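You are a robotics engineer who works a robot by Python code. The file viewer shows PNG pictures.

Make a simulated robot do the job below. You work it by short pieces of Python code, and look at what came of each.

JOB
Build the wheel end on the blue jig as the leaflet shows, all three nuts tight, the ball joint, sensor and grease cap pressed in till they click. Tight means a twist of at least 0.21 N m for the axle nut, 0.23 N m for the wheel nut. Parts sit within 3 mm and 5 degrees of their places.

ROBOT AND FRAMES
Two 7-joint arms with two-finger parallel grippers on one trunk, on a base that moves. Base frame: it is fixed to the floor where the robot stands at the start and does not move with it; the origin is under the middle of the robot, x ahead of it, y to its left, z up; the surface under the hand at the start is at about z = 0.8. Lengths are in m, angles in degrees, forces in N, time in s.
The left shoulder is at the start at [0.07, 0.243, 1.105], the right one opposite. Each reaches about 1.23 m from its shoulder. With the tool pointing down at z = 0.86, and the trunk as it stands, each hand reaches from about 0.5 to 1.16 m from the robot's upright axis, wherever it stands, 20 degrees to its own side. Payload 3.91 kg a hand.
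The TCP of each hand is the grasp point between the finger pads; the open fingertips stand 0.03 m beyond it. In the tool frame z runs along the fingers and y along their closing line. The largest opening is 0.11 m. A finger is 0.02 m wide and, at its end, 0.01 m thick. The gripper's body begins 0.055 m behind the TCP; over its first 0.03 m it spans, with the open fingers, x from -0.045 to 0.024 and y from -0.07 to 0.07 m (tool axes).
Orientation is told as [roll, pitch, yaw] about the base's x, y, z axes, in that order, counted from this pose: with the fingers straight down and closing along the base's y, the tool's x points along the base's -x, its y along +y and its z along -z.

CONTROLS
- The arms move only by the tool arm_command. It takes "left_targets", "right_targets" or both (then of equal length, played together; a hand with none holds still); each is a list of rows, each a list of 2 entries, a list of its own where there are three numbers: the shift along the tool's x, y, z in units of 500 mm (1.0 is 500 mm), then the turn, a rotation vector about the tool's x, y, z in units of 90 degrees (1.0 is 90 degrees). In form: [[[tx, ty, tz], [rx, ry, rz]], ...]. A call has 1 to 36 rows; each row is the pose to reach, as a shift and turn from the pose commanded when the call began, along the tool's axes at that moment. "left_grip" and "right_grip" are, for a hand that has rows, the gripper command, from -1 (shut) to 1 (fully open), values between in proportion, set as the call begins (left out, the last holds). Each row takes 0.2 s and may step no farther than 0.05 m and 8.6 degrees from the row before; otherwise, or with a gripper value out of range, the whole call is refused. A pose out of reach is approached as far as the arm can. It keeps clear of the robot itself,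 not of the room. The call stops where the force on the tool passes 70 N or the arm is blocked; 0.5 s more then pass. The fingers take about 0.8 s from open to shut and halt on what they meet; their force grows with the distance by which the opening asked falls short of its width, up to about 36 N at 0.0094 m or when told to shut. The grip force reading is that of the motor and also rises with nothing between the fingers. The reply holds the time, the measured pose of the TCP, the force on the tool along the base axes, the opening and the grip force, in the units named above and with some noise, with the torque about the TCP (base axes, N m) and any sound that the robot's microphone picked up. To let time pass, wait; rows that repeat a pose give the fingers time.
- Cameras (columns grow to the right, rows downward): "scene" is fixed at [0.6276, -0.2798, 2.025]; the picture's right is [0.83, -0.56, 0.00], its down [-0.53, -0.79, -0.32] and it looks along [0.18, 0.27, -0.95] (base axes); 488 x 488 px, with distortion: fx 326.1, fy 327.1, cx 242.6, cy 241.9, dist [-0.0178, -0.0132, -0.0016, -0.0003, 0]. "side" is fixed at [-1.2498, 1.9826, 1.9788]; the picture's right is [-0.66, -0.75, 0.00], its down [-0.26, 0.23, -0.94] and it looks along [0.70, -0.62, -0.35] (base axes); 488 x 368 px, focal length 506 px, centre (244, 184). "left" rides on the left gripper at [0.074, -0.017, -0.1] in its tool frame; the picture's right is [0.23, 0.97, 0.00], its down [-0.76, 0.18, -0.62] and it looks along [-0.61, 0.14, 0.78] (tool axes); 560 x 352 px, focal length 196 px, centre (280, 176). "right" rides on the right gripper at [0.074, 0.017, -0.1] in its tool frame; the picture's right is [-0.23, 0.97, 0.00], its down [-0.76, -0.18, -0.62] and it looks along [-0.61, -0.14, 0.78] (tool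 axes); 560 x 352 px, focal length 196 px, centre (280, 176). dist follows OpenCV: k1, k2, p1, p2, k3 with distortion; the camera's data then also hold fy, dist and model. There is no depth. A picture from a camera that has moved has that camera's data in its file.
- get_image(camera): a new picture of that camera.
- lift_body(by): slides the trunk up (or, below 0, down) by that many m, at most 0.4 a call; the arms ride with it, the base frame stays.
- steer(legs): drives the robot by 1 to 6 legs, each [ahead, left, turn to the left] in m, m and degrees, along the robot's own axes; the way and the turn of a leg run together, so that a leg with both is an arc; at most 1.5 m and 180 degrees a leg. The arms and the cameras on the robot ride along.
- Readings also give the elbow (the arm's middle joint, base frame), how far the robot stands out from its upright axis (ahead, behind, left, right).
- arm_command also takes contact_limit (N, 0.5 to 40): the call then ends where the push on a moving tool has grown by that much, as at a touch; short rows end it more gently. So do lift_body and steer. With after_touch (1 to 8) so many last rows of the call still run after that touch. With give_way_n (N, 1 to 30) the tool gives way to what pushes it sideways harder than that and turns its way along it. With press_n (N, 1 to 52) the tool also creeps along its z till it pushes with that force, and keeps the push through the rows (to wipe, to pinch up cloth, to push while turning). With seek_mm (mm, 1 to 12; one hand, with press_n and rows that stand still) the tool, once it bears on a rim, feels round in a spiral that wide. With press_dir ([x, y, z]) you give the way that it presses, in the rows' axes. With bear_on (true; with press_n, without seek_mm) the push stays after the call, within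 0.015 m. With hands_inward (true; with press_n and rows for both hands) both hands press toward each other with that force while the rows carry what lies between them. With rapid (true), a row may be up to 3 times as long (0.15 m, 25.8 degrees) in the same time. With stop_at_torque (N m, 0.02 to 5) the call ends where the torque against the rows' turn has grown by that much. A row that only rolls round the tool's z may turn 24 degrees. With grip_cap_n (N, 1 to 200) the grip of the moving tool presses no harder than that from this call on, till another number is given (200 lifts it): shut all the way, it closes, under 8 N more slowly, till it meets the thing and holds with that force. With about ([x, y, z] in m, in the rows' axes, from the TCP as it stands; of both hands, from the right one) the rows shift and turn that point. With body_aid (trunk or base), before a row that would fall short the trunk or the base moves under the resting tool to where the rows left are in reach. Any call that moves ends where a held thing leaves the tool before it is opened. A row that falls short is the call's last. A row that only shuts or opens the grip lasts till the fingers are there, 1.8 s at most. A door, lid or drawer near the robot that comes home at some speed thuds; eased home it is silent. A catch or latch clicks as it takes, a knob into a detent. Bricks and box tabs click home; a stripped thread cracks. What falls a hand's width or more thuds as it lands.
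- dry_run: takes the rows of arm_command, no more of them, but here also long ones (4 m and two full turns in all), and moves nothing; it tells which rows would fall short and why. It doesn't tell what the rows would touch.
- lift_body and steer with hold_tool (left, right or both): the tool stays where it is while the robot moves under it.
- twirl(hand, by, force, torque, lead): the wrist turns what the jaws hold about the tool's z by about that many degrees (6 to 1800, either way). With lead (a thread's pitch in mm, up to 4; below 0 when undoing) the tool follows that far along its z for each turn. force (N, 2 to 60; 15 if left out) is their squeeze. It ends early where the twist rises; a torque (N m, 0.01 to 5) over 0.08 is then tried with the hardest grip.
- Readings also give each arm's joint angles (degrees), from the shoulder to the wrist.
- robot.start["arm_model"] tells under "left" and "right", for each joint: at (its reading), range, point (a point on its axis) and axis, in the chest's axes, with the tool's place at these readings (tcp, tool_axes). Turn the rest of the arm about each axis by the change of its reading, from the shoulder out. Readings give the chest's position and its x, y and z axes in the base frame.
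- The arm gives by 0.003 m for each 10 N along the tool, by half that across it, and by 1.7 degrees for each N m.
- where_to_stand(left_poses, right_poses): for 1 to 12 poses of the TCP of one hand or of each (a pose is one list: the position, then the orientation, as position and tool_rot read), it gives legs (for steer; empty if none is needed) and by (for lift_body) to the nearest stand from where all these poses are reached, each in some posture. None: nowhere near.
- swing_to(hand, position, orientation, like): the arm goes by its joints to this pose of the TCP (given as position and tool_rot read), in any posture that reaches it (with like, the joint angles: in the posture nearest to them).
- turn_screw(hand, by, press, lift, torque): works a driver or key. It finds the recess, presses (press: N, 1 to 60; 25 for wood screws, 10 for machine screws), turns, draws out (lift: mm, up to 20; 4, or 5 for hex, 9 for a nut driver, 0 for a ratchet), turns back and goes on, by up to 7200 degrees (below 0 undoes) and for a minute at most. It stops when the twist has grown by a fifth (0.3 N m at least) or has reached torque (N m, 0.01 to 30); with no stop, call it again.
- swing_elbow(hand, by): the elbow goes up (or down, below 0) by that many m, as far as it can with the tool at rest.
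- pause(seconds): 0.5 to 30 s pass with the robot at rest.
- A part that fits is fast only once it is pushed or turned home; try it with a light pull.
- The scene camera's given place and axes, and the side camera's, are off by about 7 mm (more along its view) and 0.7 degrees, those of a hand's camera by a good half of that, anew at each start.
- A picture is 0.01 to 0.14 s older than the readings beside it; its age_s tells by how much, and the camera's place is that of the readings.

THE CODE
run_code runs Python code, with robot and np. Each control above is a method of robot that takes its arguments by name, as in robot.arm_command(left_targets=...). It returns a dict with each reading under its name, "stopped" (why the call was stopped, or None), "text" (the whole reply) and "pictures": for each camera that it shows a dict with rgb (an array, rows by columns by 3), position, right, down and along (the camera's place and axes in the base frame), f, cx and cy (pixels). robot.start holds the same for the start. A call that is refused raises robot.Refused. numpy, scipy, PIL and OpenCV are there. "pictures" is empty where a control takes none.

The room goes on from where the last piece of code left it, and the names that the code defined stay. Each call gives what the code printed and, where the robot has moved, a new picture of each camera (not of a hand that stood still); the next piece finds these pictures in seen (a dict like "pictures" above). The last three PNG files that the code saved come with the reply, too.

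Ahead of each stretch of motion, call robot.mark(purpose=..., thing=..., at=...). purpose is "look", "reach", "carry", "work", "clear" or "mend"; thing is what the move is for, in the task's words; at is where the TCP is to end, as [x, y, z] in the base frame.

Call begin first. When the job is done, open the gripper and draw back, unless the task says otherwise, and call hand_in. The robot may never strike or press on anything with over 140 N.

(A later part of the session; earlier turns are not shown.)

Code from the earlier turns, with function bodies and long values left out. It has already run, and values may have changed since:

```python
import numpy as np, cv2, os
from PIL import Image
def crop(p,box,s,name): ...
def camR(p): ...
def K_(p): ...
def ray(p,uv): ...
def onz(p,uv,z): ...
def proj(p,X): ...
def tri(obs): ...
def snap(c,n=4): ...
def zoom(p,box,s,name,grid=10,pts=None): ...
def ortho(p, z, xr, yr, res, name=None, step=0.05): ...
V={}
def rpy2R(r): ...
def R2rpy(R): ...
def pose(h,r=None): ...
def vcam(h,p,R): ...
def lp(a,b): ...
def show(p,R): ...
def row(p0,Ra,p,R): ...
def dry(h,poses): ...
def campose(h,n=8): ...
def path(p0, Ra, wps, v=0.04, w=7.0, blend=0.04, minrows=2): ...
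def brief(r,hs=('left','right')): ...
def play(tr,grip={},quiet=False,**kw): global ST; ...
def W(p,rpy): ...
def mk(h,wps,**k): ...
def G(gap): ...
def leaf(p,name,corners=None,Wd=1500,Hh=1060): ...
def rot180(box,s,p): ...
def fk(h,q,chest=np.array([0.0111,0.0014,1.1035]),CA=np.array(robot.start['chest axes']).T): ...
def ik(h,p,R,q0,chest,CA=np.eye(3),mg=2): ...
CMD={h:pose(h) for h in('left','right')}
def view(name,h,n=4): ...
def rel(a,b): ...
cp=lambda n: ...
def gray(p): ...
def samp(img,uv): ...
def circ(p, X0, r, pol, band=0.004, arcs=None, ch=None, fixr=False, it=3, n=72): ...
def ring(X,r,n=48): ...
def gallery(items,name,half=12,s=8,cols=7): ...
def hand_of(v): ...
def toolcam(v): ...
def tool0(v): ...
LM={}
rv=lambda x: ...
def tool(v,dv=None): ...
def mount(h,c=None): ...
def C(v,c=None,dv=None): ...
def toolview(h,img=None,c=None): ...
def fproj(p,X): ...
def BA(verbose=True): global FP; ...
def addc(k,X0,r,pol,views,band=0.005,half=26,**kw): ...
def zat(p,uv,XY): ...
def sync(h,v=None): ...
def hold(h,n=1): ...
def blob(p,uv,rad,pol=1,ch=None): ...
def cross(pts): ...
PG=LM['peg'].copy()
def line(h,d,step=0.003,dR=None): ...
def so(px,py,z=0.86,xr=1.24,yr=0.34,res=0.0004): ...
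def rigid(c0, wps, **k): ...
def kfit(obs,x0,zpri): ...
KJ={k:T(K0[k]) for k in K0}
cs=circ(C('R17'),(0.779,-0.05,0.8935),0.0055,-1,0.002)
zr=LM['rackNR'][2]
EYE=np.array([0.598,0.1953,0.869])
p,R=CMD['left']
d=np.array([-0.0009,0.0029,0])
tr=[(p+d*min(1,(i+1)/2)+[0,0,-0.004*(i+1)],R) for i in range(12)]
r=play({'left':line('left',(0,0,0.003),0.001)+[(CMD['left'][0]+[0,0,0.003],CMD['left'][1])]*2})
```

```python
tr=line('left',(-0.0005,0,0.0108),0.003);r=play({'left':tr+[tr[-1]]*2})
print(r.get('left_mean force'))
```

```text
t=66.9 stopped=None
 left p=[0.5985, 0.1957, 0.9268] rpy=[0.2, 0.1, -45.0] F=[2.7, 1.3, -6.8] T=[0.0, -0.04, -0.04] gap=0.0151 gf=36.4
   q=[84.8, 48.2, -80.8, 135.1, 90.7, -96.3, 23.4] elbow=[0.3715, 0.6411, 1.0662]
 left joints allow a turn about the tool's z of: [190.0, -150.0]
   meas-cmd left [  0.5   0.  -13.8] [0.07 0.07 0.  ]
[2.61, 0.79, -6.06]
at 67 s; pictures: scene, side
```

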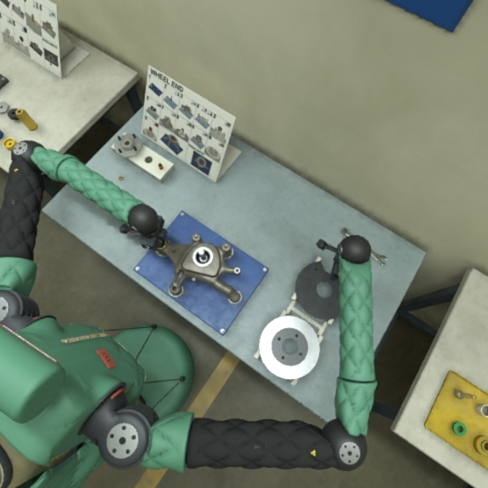

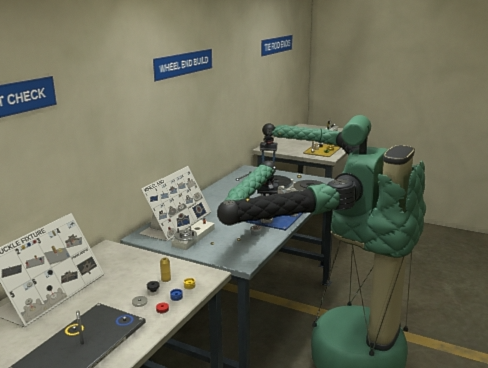

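```python
robot.mark(purpose='clear',thing='ball joint',at=[EYE[0],EYE[1],0.99])
r=play({'left':hold('left')},grip={'left':G(0.04)},quiet=True)
view('L22','left');sync('left','L22');p,R=CMD['left'];print(p,R2rpy(R))
SN=LM['sens'].copy()
robot.mark(purpose='reach',thing='sensor',at=[SN[0],SN[1],0.869])
r=play({'left':mk('left',[(p+[0,0,0.06],R),W((SN[0],SN[1],0.95),(0,0,-45)),W((SN[0],SN[1],0.905),(0,0,-45))],v=0.035,blend=0.025)})
view('L23','left');L23=C('L23');p,R=tool('L23')
ct=circ(L23,SN,0.0047,-1,0.002,arcs=[(-130,50)]);print(ct['X'],ct['r'])
c=circ(L23,(*SN[:2],zr),0.0085,-1,0.002,arcs=[(70,200)],ch=[0,0,1]);print(c['X'],c['r'],p)
zoom(L23,(240,90,320,170),12,'a.png',10,pts=proj(L23,np.vstack([ring(SN,0.0047),ring((*SN[:2],zr),0.0085),ring((*SN[:2],0.854),0.0085)])))
```

```text
L22 mount [  73.3  -16.8 -100.7] [ 0.06  0.06 -0.12]
[0.5983 0.196  0.9271] [  0.13     0.1525 -44.9609]
t=71.7 stopped=None
 left p=[0.7642, 0.506, 0.9048] rpy=[-0.2, 0.0, -45.0] F=[-0.1, -0.3, -0.2] T=[0.01, 0.01, 0.02] gap=0.0398 gf=0.1
   q=[81.7, 57.7, -78.7, 101.0, 86.3, -94.7, -20.6] elbow=[0.2864, 0.6761, 1.0594]
 left joints allow a turn about the tool's z of: [150.0, -190.0]
   meas-cmd left [ 0.4  1.1 -0.2] [-0.14  0.14  0.  ]
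L23 mount [  72.8  -18.3 -100.3] [-0.04 -0.02 -0.17]
[0.7648 0.5044 0.8639] 0.005452600330073823
[0.7642 0.5049 0.8356] 0.00885689749155399 [0.7641 0.5055 0.9049]
at 72 s; pictures: scene, left, side, a.png
```

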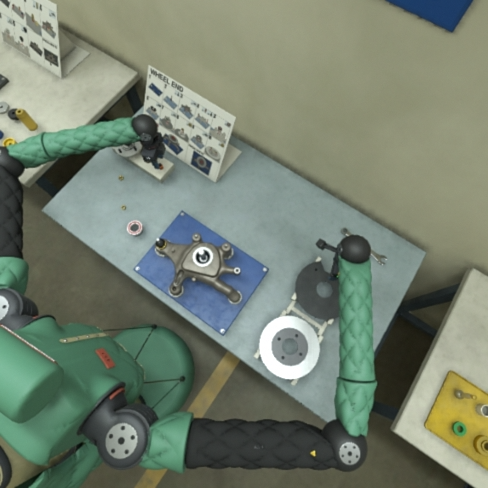

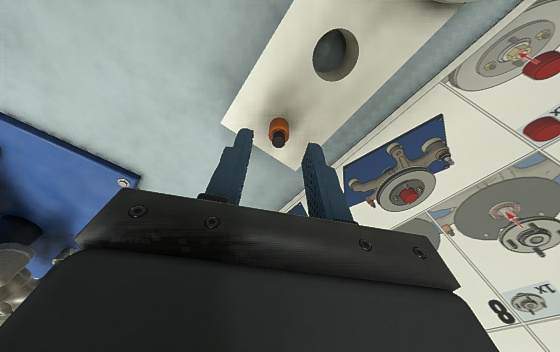

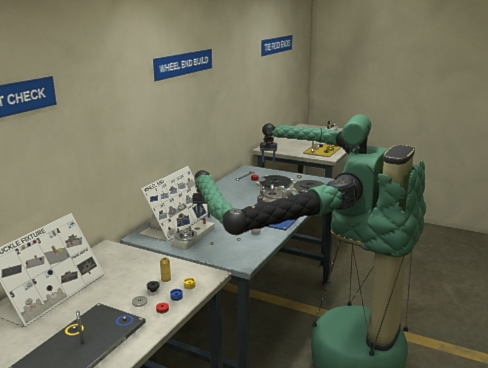

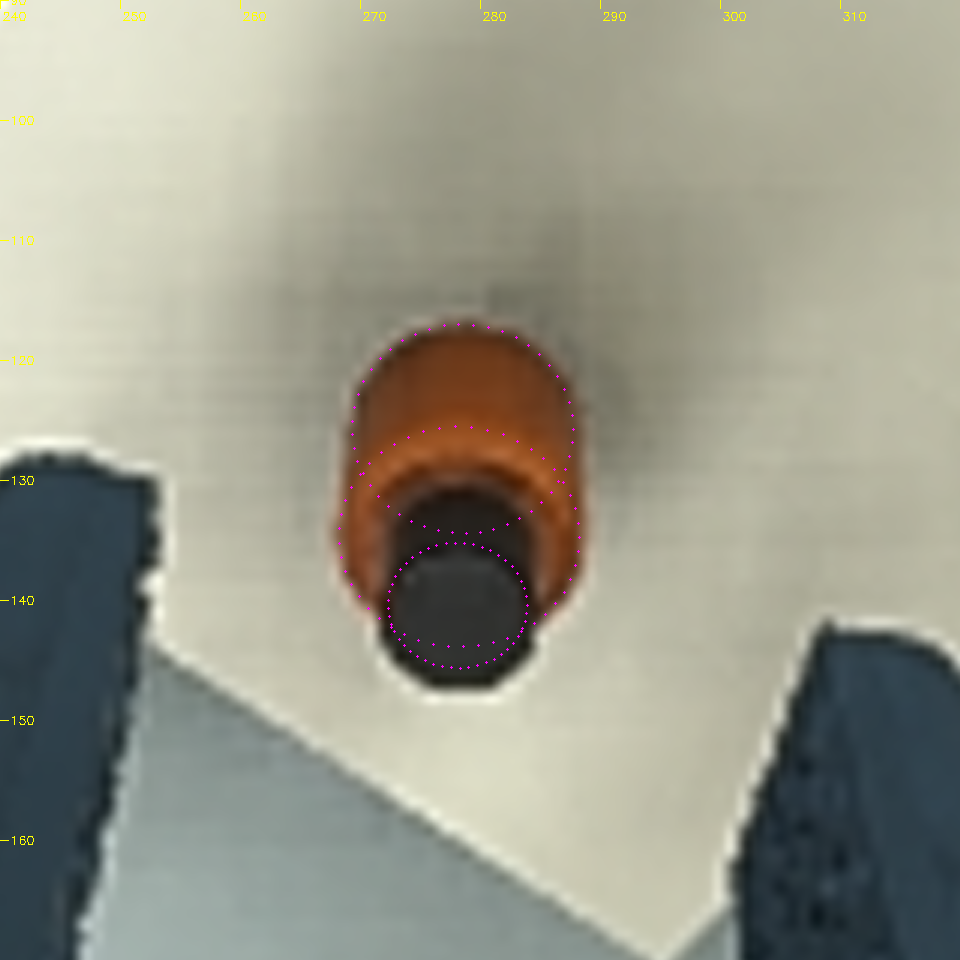

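```python
sync('left','L23')
r=play({'left':mk('left',[W((0.7641,0.5049,0.870),(0,0,-45))],v=0.018)},quiet=True)
r=play({'left':hold('left')},grip={'left':-1})
view('L24','left')
SH=np.array([0.7785,-0.0508,0.8935])
robot.mark(purpose='carry',thing='sensor',at=[SH[0],SH[1],0.928])
p,R=CMD['left']
wp=[(p+[0,0,0.09],R),W((0.77,0.25,1.0),(0,0,-45)),W((SH[0],SH[1],1.0),(0,0,-45)),W((SH[0],SH[1],0.968),(0,0,-45))]
print(dry('left',wp))
r=play({'left':mk('left',wp,v=0.04,blend=0.03)})
view('L25','left');view('S25','scene',6)
L25=C('L25')
zoom(L25,(230,70,330,170),10,'a.png',10,pts=proj(L25,np.vstack([ring(SH,0.0055),ring(SH,0.0113)])))
```

```text
t=73.5 stopped=None
 left p=[0.7626, 0.5045, 0.8712] rpy=[-0.2, 0.1, -45.0] F=[0.0, -0.2, -0.2] T=[0.03, -0.03, -0.01] gap=0.0162 gf=36.0
   q=[81.0, 57.8, -81.1, 101.1, 85.4, -91.9, -20.5] elbow=[0.2854, 0.6758, 1.0543]
 left joints allow a turn about the tool's z of: [150.0, -190.0]
   meas-cmd left [-1.5 -0.4  1.2] [-0.07  0.21  0.  ]
L24 mount [ 73.9 -15.8 -99.5] [-0.04 -0.06 -0.12]
every row is in reach
t=77.8 stopped=None
 left p=[0.7798, -0.0506, 0.9696] rpy=[0.0, -0.1, -44.9] F=[0.6, 0.2, -1.2] T=[0.0, 0.0, 0.01] gap=0.0162 gf=35.9
   q=[89.6, 13.8, -81.8, 106.7, 91.3, -97.6, 29.7] elbow=[0.5998, 0.4155, 1.0993]
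 left joints allow a turn about the tool's z of: [200.0, -140.0]
   meas-cmd left [1.3 0.2 1.6] [-0.07 -0.07  0.1 ]
L25 mount [  72.7  -17.4 -101.1] [-0.03 -0.14 -0.02]
at 78 s; pictures: scene, left, side, a.png
```

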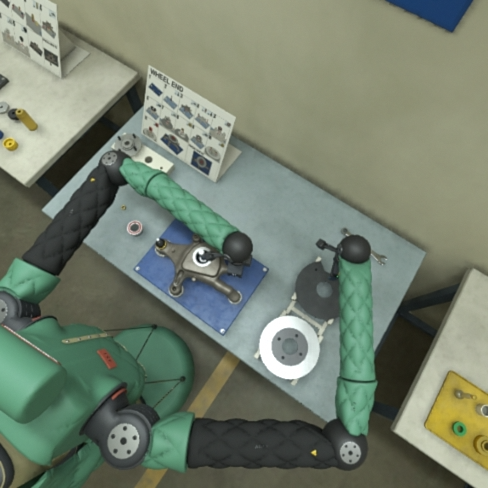

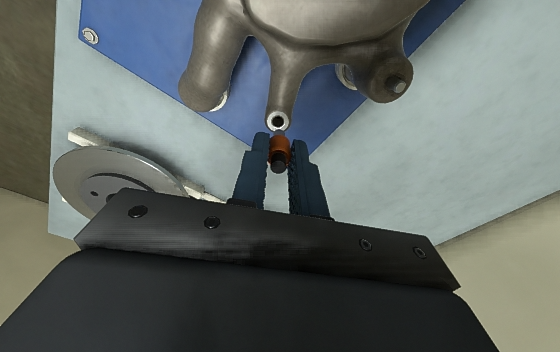

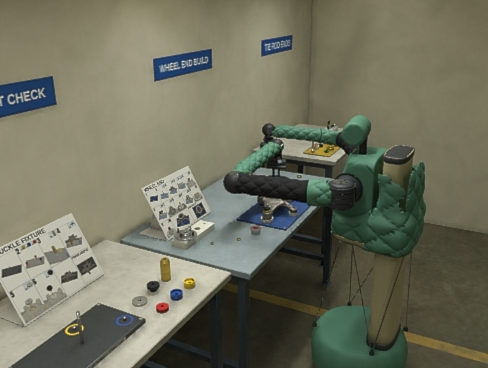

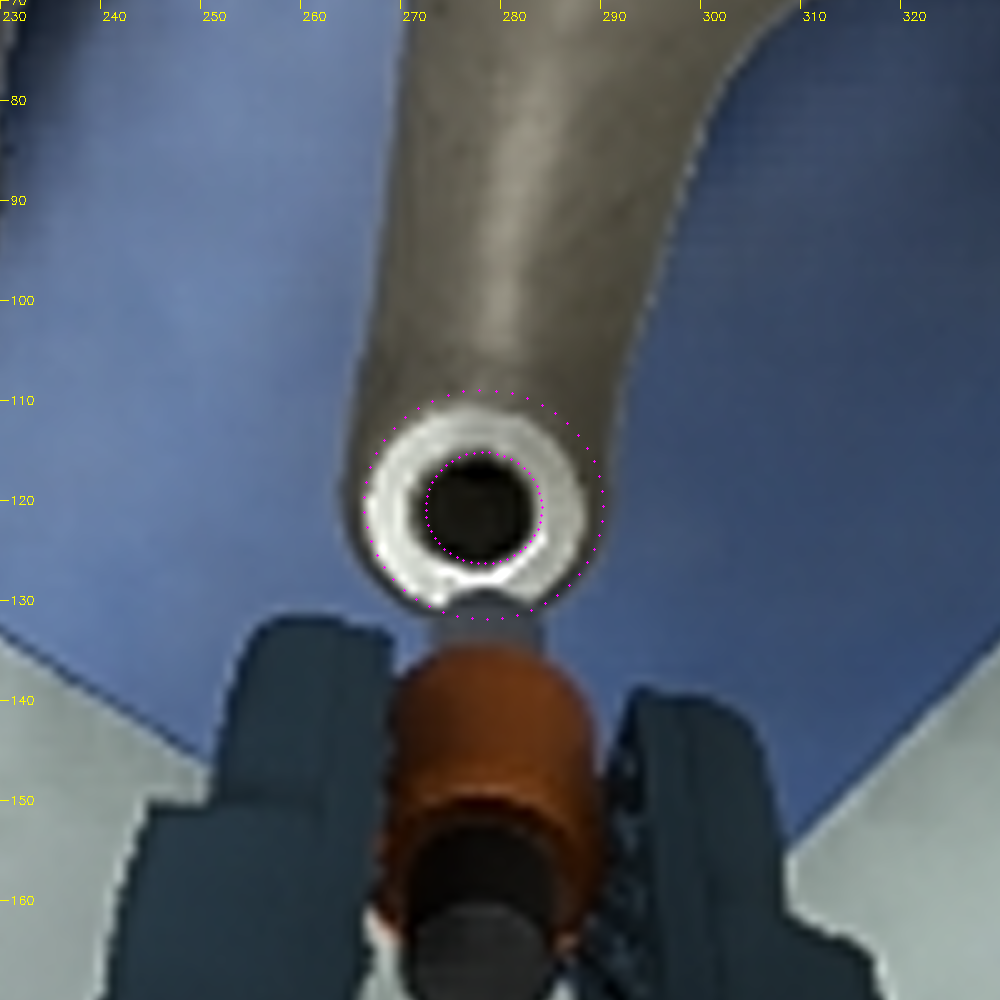

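```python
p,R=tool('L25');p0,Ra=tool('L24')
ch_=circ(L25,SH,0.0055,-1,0.002);print('hole',ch_['X'],ch_['r'])
cr=circ(L25,SH,0.0105,1,0.002,arcs=[(0,270)]);print('ring',cr['X'],cr['r'])
print('tri',tri([(L25,ch_['uv']),(C('R17'),cs['uv']),(C('S18'),(236.7,270.0))]))
print('at grasp',Ra.T@(np.array([0.7641,0.5049,0.8356])-p0))
zb=p0[2]-0.8356
c=circ(L25,p+R@[0,0,zb],0.0088,1,0.002,arcs=[(90,185)],ch=[1,0,-1],fixr=True);print('body bottom',R.T@(c['X']-p))
c=circ(L25,p+R@[0,0,p0[2]-0.8639],0.0045,1,0.0012,arcs=[(70,200)]);print('top',R.T@(c['X']-p),c['r'])
c=circ(L25,p+R@[0,0,p0[2]-0.8639],0.0055,-1,0.0015,arcs=[(-120,30)]);print('top',R.T@(c['X']-p),c['r'])
for L_ in(0.05,0.053,0.056): print(L_,proj(L25,[p+R@[0.0047-0.001,-0.001,L_],p+R@[-0.001,0.0047,L_],p+R@[-0.001,-0.0047,L_]]).round(1).tolist())
print(p,R2rpy(R))
# knuckle pin seen from here, for the shield later
zoom(L25,(360,50,430,115),12,'a.png',10,pts=proj(L25,[KJ['kpinR']]))
```

```text
hole [ 0.7782 -0.0519  0.8935] 0.006020214222426942
ring [ 0.7786 -0.0519  0.8935] 0.010292739851227663
tri (array([ 0.7778, -0.0511,  0.8943]), [array([ 0.6, -0.4]), array([-1.4,  1.2]), array([ 0.1, -0.1])])
at grasp [-0.0011  0.0006  0.0354]
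body bottom [-0.0008  0.      0.0354]
top [-0.0012 -0.0001  0.0071] 0.004609935696832537
top [-0.0021  0.0001  0.0071] 0.005402499751941585
0.05 [[278.7, 131.2], [284.0, 137.6], [273.2, 135.2]]
0.053 [[278.7, 129.6], [283.9, 136.0], [273.3, 133.6]]
0.056 [[278.7, 128.1], [283.9, 134.4], [273.4, 132.1]]
[ 0.7801 -0.051   0.9702] [ -0.0268  -0.148  -44.9089]
at 78 s; pictures: a.png
```

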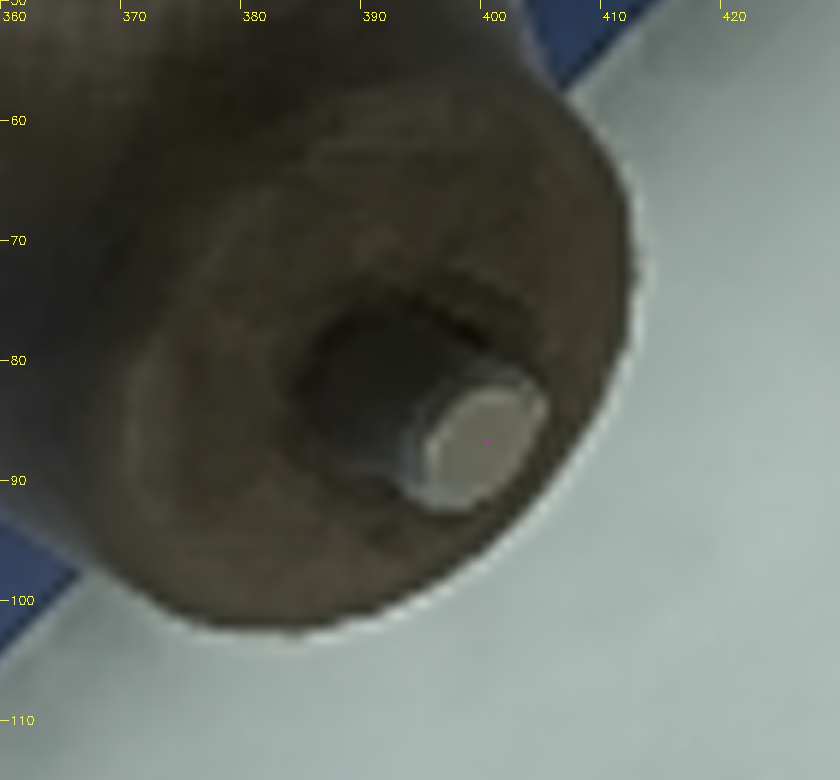

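```python
sync('left','L25');p,R=CMD['left']
d=np.array([-0.0027,0.0001,0])
tr=[(p+d*min(1,(i+1)/2)+[0,0,-0.004*(i+1)],R) for i in range(11)]
r=play({'left':tr},contact_limit=6)
```

```text
t=79.6 stopped=stopped in row 7 (left hand): the force on the tool changed by as much as was asked; the commanded pose now lies on the row's line, as far along as the tool got
 left p=[0.775, -0.0516, 0.9495] rpy=[0.2, -0.1, -44.9] F=[1.1, 1.8, 0.2] T=[0.05, -0.07, -0.02] gap=0.0162 gf=36.4
   q=[88.4, 13.9, -82.7, 107.4, 89.7, -96.9, 30.1] elbow=[0.5973, 0.4174, 1.0874]
 left joints allow a turn about the tool's z of: [200.0, -140.0] | stopped in row 7 (left hand): the force on the tool changed by as much as was asked; the commanded pose now lies on the row's line, as far along as the tool got
   meas-cmd left [0. 0. 0.] [0. 0. 0.]
at 80 s; pictures: scene, left, side
```

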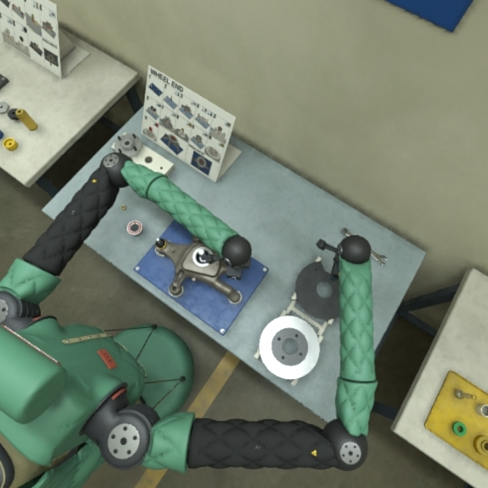

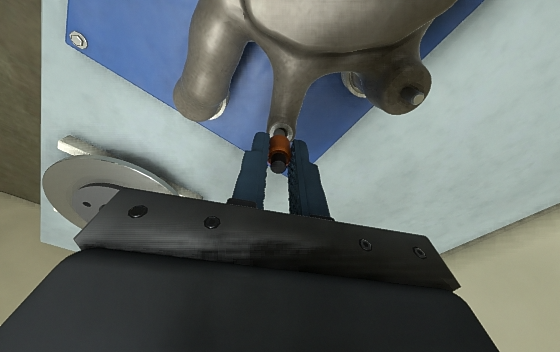

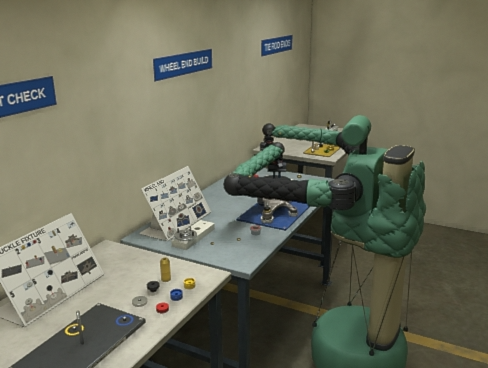

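```python
view('L26','left');L26=C('L26');p,R=tool('L26')
cr=circ(L26,(0.7783,-0.0517,0.894),0.0103,1,0.002,arcs=[(70,215)],fixr=True);print('ring',cr['X'],cr['rms'])
tip=p+R@[-0.001,0,0.0555];print('tip',tip,p)
print(onz(L26,blob(V['L26'],proj(L26,LM['sNR'])[0],12,1,[1,0,-0.7]),LM['sNR'][2])-LM['sNR'])
zoom(L26,(250,110,310,170),16,'a.png',10,pts=proj(L26,np.vstack([ring(cr['X'],0.0058),ring(cr['X'],0.0103),ring(tip,0.0047,16)])))
```

```text
L26 mount [ 71.6 -17.6 -99.8] [-0.03  0.04 -0.1 ]
ring [ 0.7776 -0.0514  0.894 ] 5.750407880701636e-05
tip [ 0.7764 -0.0529  0.8938] [ 0.7756 -0.0523  0.9493]
[-0.0012 -0.0051  0.    ]
at 80 s; pictures: a.png
```

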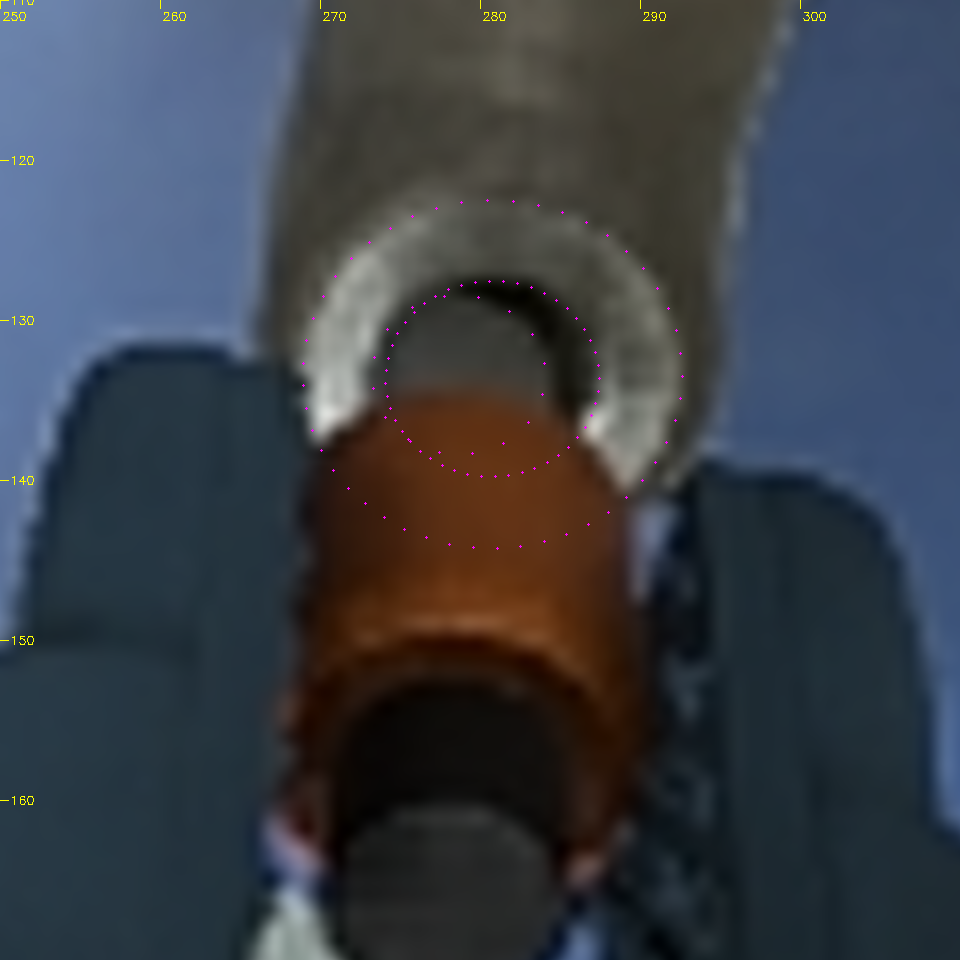

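```python
sync('left','L26');p,R=CMD['left']
d=np.array([0.0013,0.0016,0])
tr=[(p+d,R),(p+d,R)]+[(p+d+[0,0,-0.003*(i+1)],R) for i in range(8)]
r=play({'left':tr},contact_limit=7)
```

```text
t=82.2 stopped=stopped in row 10 (left hand): the force on the tool changed by as much as was asked; the commanded pose now lies on the row's line, as far along as the tool got
 left p=[0.7759, -0.0506, 0.9311] rpy=[-0.1, -0.1, -44.8] F=[2.5, -4.3, -2.3] T=[-0.06, 0.01, -0.02] gap=0.0162 gf=35.7
   q=[87.1, 14.3, -83.5, 107.5, 88.5, -96.0, 29.7] elbow=[0.5978, 0.4203, 1.0747]
 left joints allow a turn about the tool's z of: [200.0, -140.0] | heard: snap | stopped in row 10 (left hand): the force on the tool changed by as much as was asked; the commanded pose now lies on the row's line, as far along as the tool got
   meas-cmd left [0. 0. 0.] [0. 0. 0.]
at 82 s; pictures: scene, left, side
```

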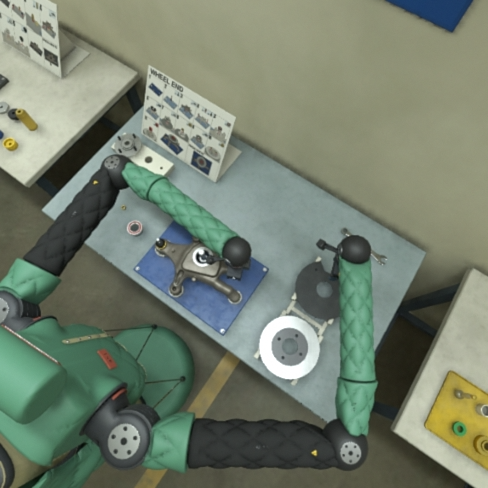

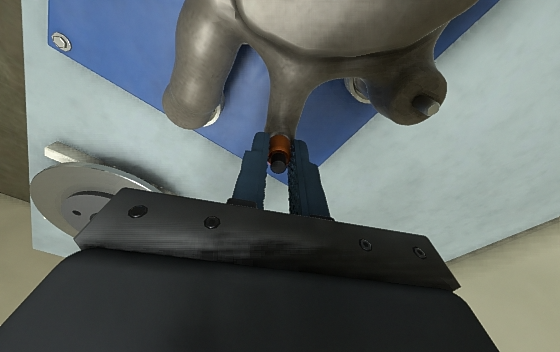

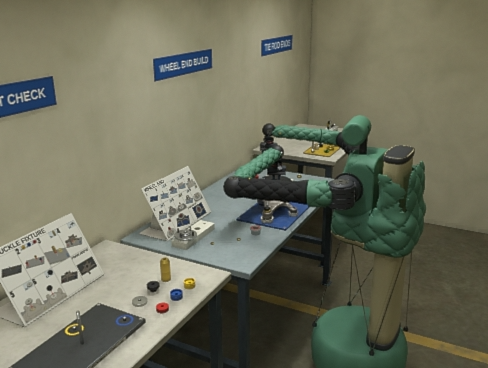

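```python
robot.mark(purpose='work',thing='sensor',at=[0.776,-0.0508,0.929])
tr=line('left',(0.0003,-0.0006,-0.006),0.003);r=play({'left':tr+[tr[-1]]})
tr=line('left',(0,0,0.0072),0.003);r=play({'left':tr+[tr[-1]]*2});print(r.get('left_mean force'))
view('S27','scene',8)
S=C('S27')
c=circ(S,(*PG[:2],0.9083),0.0365,1,0.003);print(c['X'])
a=zoom(V['S27'],(110,195,160,245),14,None,10);b=zoom(V['D0'],(230,205,280,255),14,None,10)
Image.fromarray(np.hstack([a,b])).save('a.png')
zoom(V['L18'],(0,0,60,80),10,'b.png',10)
```

```text
t=83.0 stopped=None
 left p=[0.7759, -0.0506, 0.9311] rpy=[-0.1, -0.1, -44.8] F=[-2.0, -0.3, 11.3] T=[-0.02, 0.09, 0.02] gap=0.0162 gf=35.8
   q=[87.0, 14.2, -83.5, 107.3, 88.4, -96.1, 29.6] elbow=[0.5975, 0.4194, 1.0722]
 left joints allow a turn about the tool's z of: [200.0, -140.0]
   meas-cmd left [-0.3  0.6  6. ] [0. 0. 0.]
t=84.1 stopped=None
 left p=[0.7759, -0.0506, 0.9311] rpy=[-0.1, -0.1, -44.8] F=[0.9, -3.8, -3.4] T=[-0.03, 0.02, 0.03] gap=0.0162 gf=36.5
   q=[87.1, 14.3, -83.4, 107.5, 88.4, -96.1, 29.7] elbow=[0.5963, 0.4174, 1.0751]
 left joints allow a turn about the tool's z of: [200.0, -140.0]
   meas-cmd left [-0.3  0.6 -1.2] [0. 0. 0.]
[1.29, -2.9, -3.26]
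[0.701  0.0567 0.9083]
at 84 s; pictures: scene, side, a.png, b.png
```

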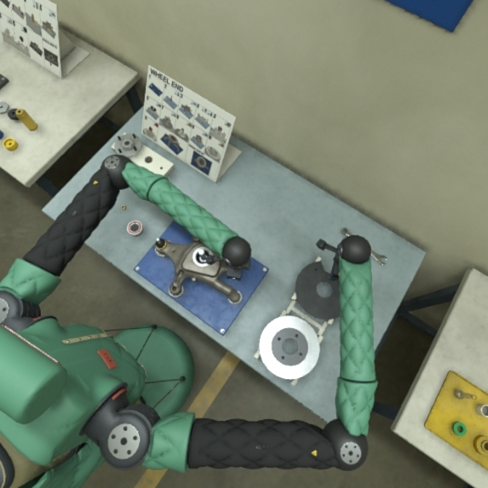

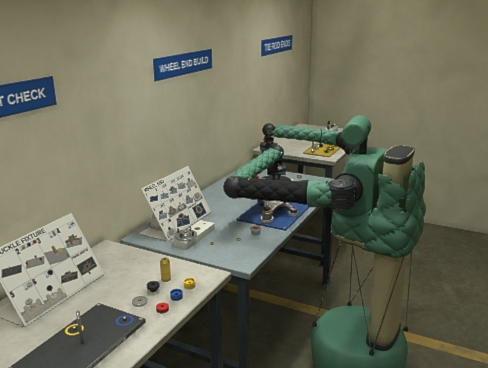

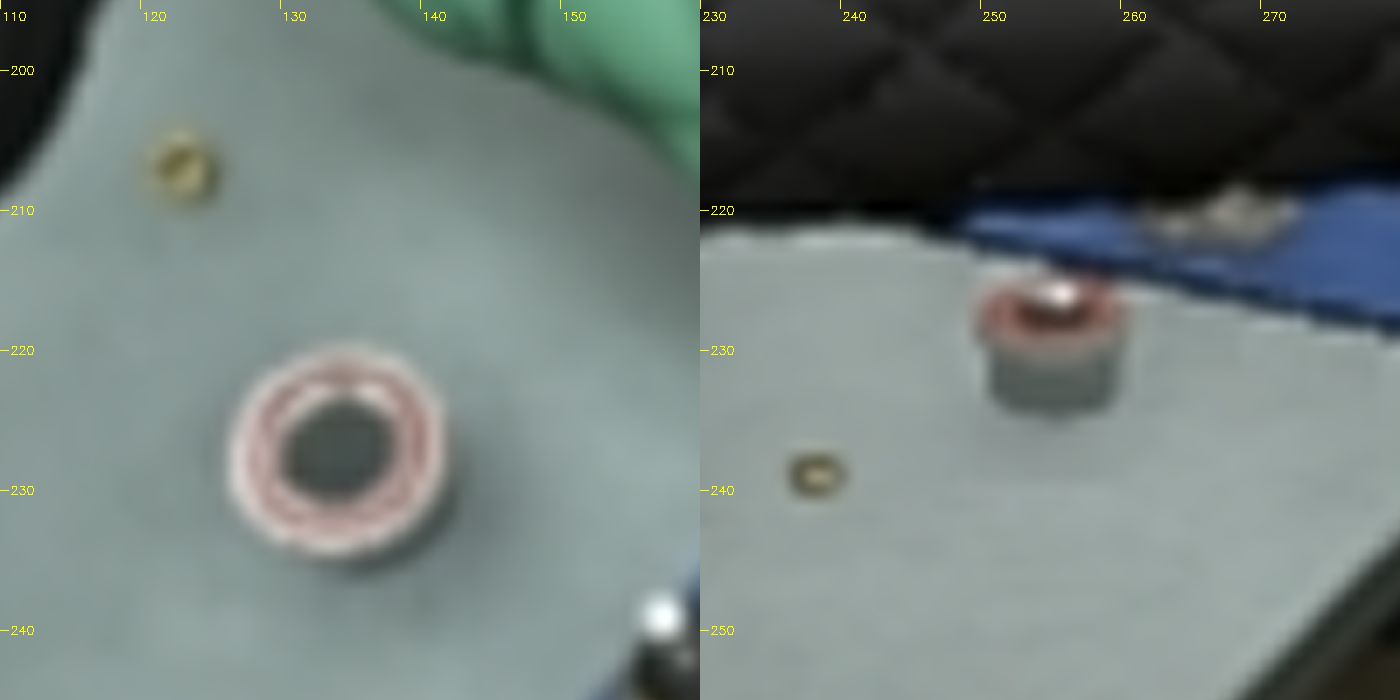

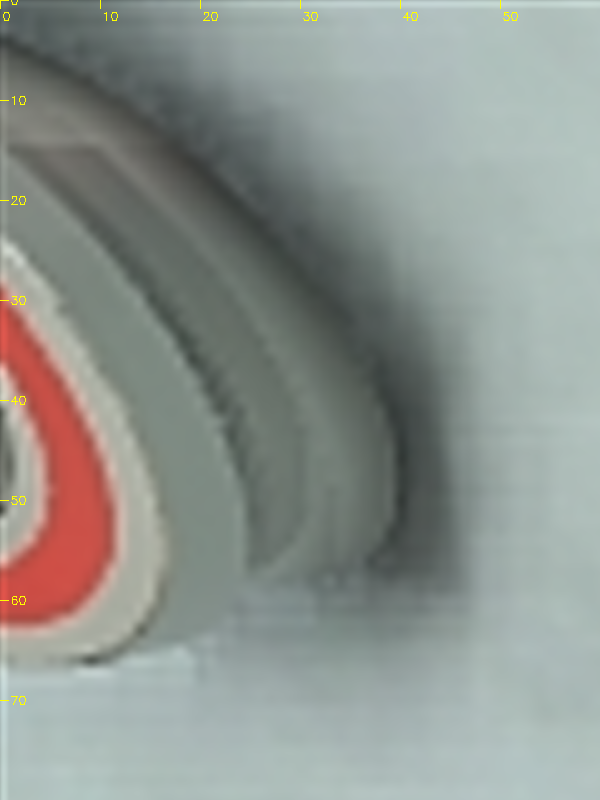

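```python
c=circ(C('S27'),onz(C('S27'),(134.2,227.2),0.837),0.029,1,0.003);print(c['X'],c['r']);BR_=c['X'].copy()
robot.mark(purpose='clear',thing='sensor',at=[0.776,-0.0508,1.01])
r=play({'left':hold('left')},grip={'left':G(0.045)},quiet=True)
view('L28','left');sync('left','L28');p,R=CMD['left'];print(p,R2rpy(R))
wp=[(p+[0,0,0.10],R),W((0.60,0.23,1.025),(0,0,-45)),W((BR_[0],BR_[1],0.97),(0,0,-45)),W((BR_[0],BR_[1],0.92),(0,0,-45))]
print(dry('left',wp+[W((BR_[0],BR_[1],0.857),(0,0,-45))]))
robot.mark(purpose='reach',thing='bearing',at=[BR_[0],BR_[1],0.858])
r=play({'left':mk('left',wp,v=0.04,blend=0.03)},grip={'left':G(0.082)})
view('L29','left');L29=C('L29')
zoom(L29,(220,60,340,180),9,'a.png',10,pts=proj(L29,np.vstack([ring(BR_,0.029)])))
```

```text
[0.5449 0.3293 0.837 ] 0.031047048605563052
L28 mount [  73.6  -17.7 -101.3] [-0.01 -0.09  0.04]
[ 0.7771 -0.049   0.9317] [ -0.138   -0.1215 -44.8424]
every row is in reach
t=89.2 stopped=None
 left p=[0.5439, 0.3275, 0.9213] rpy=[0.3, 0.1, -44.9] F=[0.0, -0.3, -0.7] T=[0.03, -0.02, 0.04] gap=0.0823 gf=0.1
   q=[83.4, 67.1, -80.2, 138.0, 90.3, -94.3, 7.4] elbow=[0.2005, 0.6952, 1.0751]
 left joints allow a turn about the tool's z of: [170.0, -160.0]
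   meas-cmd left [-1.  -1.8  1.3] [ 0.28 -0.14  0.1 ]
L29 mount [  72.   -17.3 -100. ] [-0.08 -0.1   0.03]
at 89 s; pictures: scene, left, side, a.png
```

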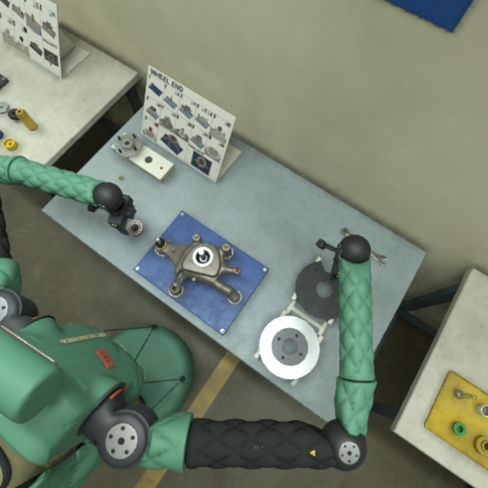

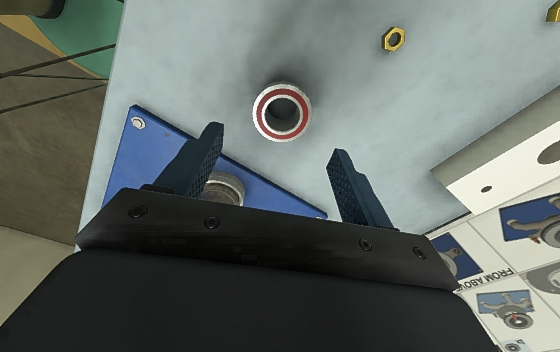

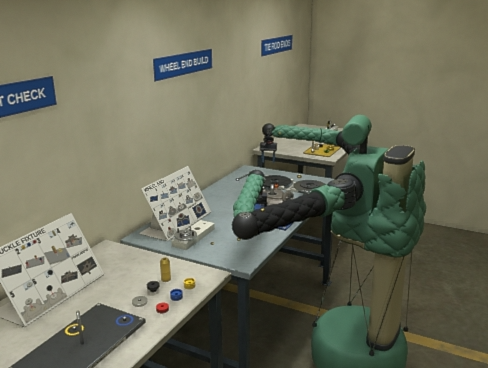

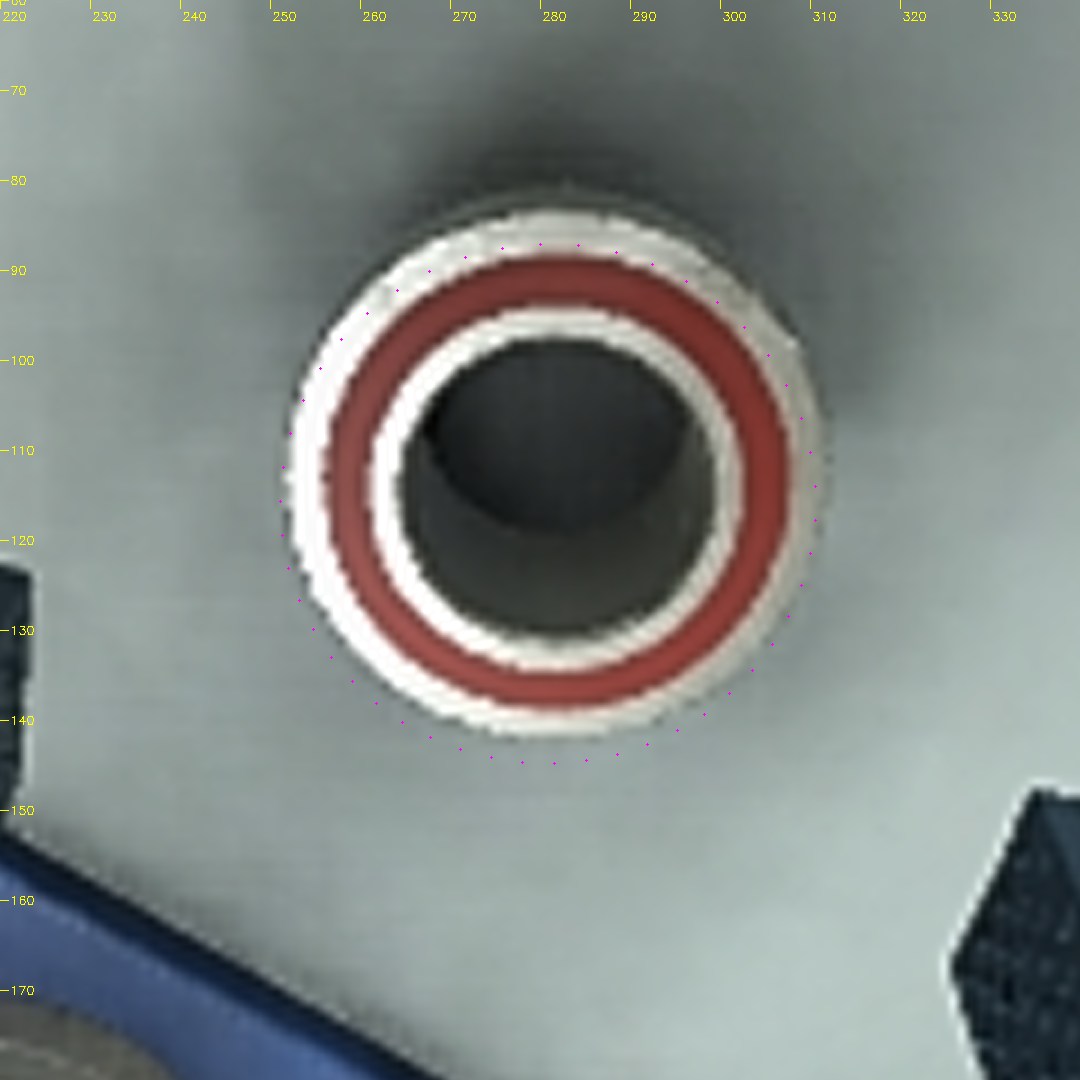

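```python
X0=onz(L29,(281.7,114.5),0.833)
c1=circ(L29,X0,0.0165,-1,0.002);c1b=circ(L29,X0,0.0245,1,0.002,ch=[1,-1,0]);c1c=circ(L29,X0,0.029,1,0.002)
S=C('S18');c2=circ(S,X0,0.0245,1,0.004,ch=[1,-1,0]);c2b=circ(S,X0,0.0165,-1,0.003)
print(c1['X'],c1['r'],c1b['X'],c1b['r'],c1c['X'],c1c['r'],c2['X'],c2['r'],c2b['X'],c2b['r'])
print(tri([(L29,c1b['uv']),(S,c2['uv'])]),tri([(L29,c1['uv']),(S,c2b['uv'])]))
cbot=circ(L29,(*X0[:2],0.8),0.0165,-1,0.003,arcs=[(-90,0)],fixr=True);print('bottom of hole at z=.8',cbot['X'])
L18=C('L18')
for z in(0.829,0.832,0.835):
    X=onz(L29,c1b['uv'],z);c=circ(L18,X,0.0245,1,0.004,ch=[1,-1,0],fixr=True);print(z,X,None if c is None else (c['X'],c['n']))
X=onz(L29,c1b['uv'],0.832)
zoom(L18,(0,0,60,80),12,'a.png',10,pts=proj(L18,np.vstack([ring(X,0.029,96),ring(X-[0,0,0.008],0.029,96),ring(X*[1,1,0]+[0,0,0.8],0.025,96)])))
zoom(V['L21'],(340,0,410,30),12,'b.png',10,pts=proj(C('L21'),np.vstack([ring(X,0.029,96),ring(X-[0,0,0.008],0.029,96)])))
```

```text
[0.5441 0.331  0.833 ] 0.017492561275045105 [0.5441 0.3308 0.833 ] 0.02555382408180359 [0.5439 0.3309 0.833 ] 0.029271264947226303 [0.5449 0.3312 0.833 ] 0.028747249889025123 [0.5447 0.3309 0.833 ] 0.015675909006350575
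(array([0.5445, 0.331 , 0.8329]), [array([0.3, 0.2]), array([-0. ,  0.1])]) (array([0.5444, 0.331 , 0.8325]), [array([0.2, 0.1]), array([-0. ,  0.1])])
bottom of hole at z=.8 [0.545  0.3305 0.8   ]
0.829 [0.5455 0.3301 0.829 ] (array([0.5457, 0.3283, 0.829 ]), 17)
0.832 [0.5445 0.3306 0.832 ] (array([0.5469, 0.3315, 0.832 ]), 17)
0.835 [0.5435 0.3312 0.835 ] None
at 89 s; pictures: a.png, b.png
```

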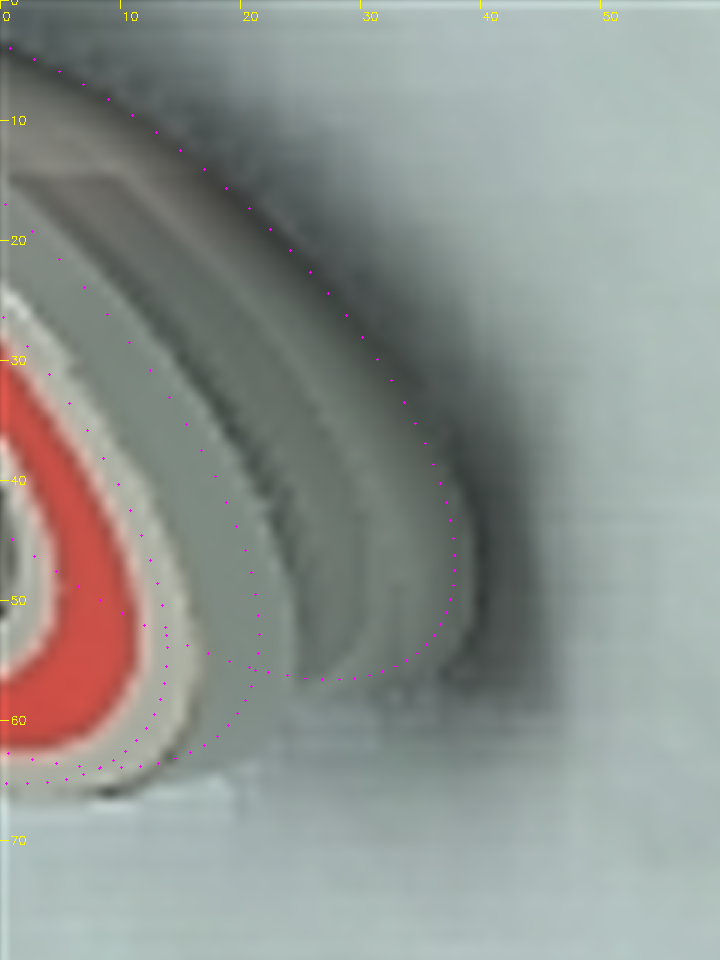

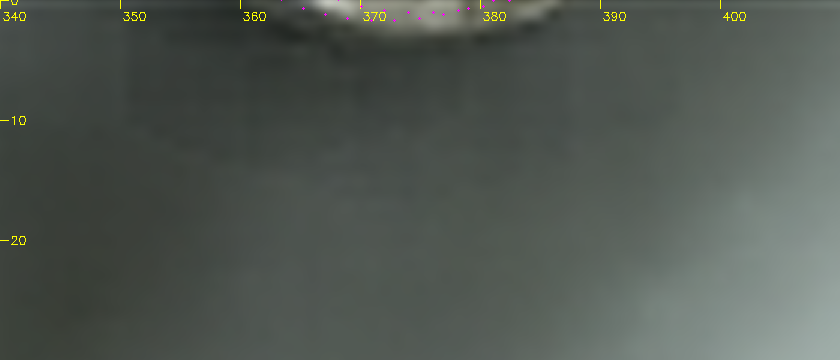

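```python
BR_=np.array([0.5446,0.3307,0.832])
sync('left','L29')
r=play({'left':mk('left',[W((BR_[0],BR_[1],0.852),(0,0,-45))],v=0.022)})
view('L30','left');p,R=tool('L30')
c=circ(C('L30'),BR_,0.0255,1,0.002,ch=[1,-1,0]);print(c['X'],c['r'],p,R.T@(c['X']-p))
e=R.T@(c['X']-p)
if np.abs(e[:2]).max()<0.004:
    q=CMD['left'][0]+np.r_[(c['X']-p)[:2],0.852-p[2]]
    r=play({'left':[(q,CMD['left'][1])]*5},grip={'left':-1})
    view('L31','left');p,R=tool('L31')
    c=circ(C('L31'),BR_,0.0255,1,0.002,ch=[1,-1,0],arcs=[(80,190),(-100,10)]);print(c['X'],c['r'],p,R.T@(c['X']-p));BH=R.T@(c['X']-p)
```

```text
t=90.7 stopped=None
 left p=[0.5455, 0.3316, 0.8521] rpy=[-0.1, 0.1, -45.2] F=[-0.6, -0.1, -0.5] T=[-0.02, -0.02, -0.01] gap=0.0823 gf=0.2
   q=[80.2, 67.6, -85.7, 137.2, 83.7, -89.4, 6.0] elbow=[0.1926, 0.693, 1.0529]
 left joints allow a turn about the tool's z of: [170.0, -160.0]
   meas-cmd left [0.9 0.9 0.1] [ 0.    0.14 -0.2 ]
L30 mount [  74.9  -17.  -100.3] [-0.01 -0.1  -0.14]
[0.5455 0.3312 0.832 ] 0.02603657959269688 [0.5452 0.3323 0.8523] [-0.001  -0.0005  0.0203]
t=91.7 stopped=None
 left p=[0.5457, 0.3312, 0.8518] rpy=[-0.2, 0.1, -45.2] F=[-1.2, -0.6, 0.8] T=[0.01, -0.04, 0.06] gap=0.059 gf=35.9
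   q=[80.1, 67.4, -85.6, 137.1, 83.7, -89.5, 6.0] elbow=[0.1981, 0.697, 1.055]
 left joints allow a turn about the tool's z of: [170.0, -160.0]
   meas-cmd left [0.8 1.6 0.1] [-0.07  0.21 -0.2 ]
L31 mount [  74.8  -17.  -100.4] [-0.04 -0.04 -0.13]
[0.5456 0.3315 0.832 ] 0.025888592607123544 [0.5454 0.3319 0.852 ] [-0.0004 -0.      0.02  ]
at 92 s; pictures: scene, left, side
```

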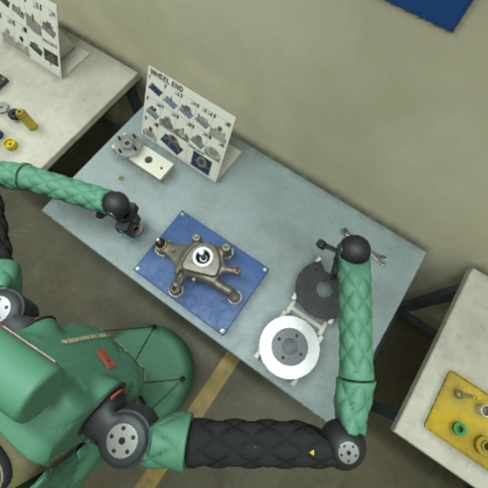

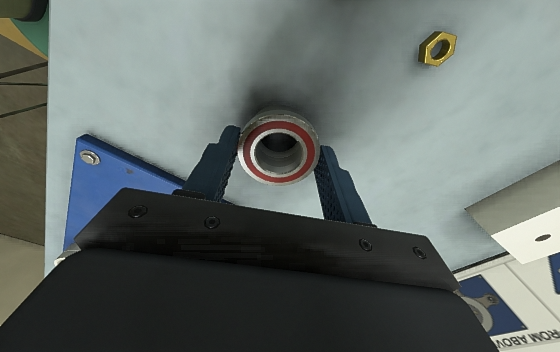

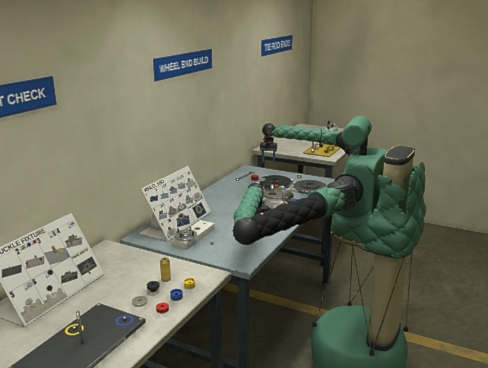

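```python
sync('left','L31');p,R=CMD['left']
BO=np.array([0.7012,0.0568,0.9083])
robot.mark(purpose='carry',thing='bearing',at=[BO[0],BO[1],0.938])
wp=[W((0.548,0.325,0.98),(0,0,-45)),W((0.60,0.235,1.04),(0,0,-45)),W((BO[0],BO[1],1.04),(0,0,-45)),W((BO[0],BO[1],0.968),(0,0,-45))]
r=play({'left':mk('left',wp,v=0.03,blend=0.018)})
view('L32','left');view('S32','scene',6);L32=C('L32')
zoom(L32,(200,50,400,200),7,'a.png',10,pts=proj(L32,np.vstack([ring(BO,0.0362),ring(BO,0.026)])))
```

```text
t=96.1 stopped=None
 left p=[0.702, 0.0566, 0.9679] rpy=[0.4, -0.1, -45.2] F=[0.5, 0.5, -2.8] T=[0.0, -0.02, -0.04] gap=0.059 gf=36.9
   q=[91.3, 27.8, -83.3, 120.7, 93.8, -95.6, 29.6] elbow=[0.5222, 0.5223, 1.1147]
 left joints allow a turn about the tool's z of: [200.0, -140.0]
   meas-cmd left [ 0.8 -0.2 -0.1] [ 0.21 -0.35 -0.2 ]
L32 mount [  72.7  -16.9 -100.3] [-0.04  0.02  0.03]
at 96 s; pictures: scene, left, side, a.png
```

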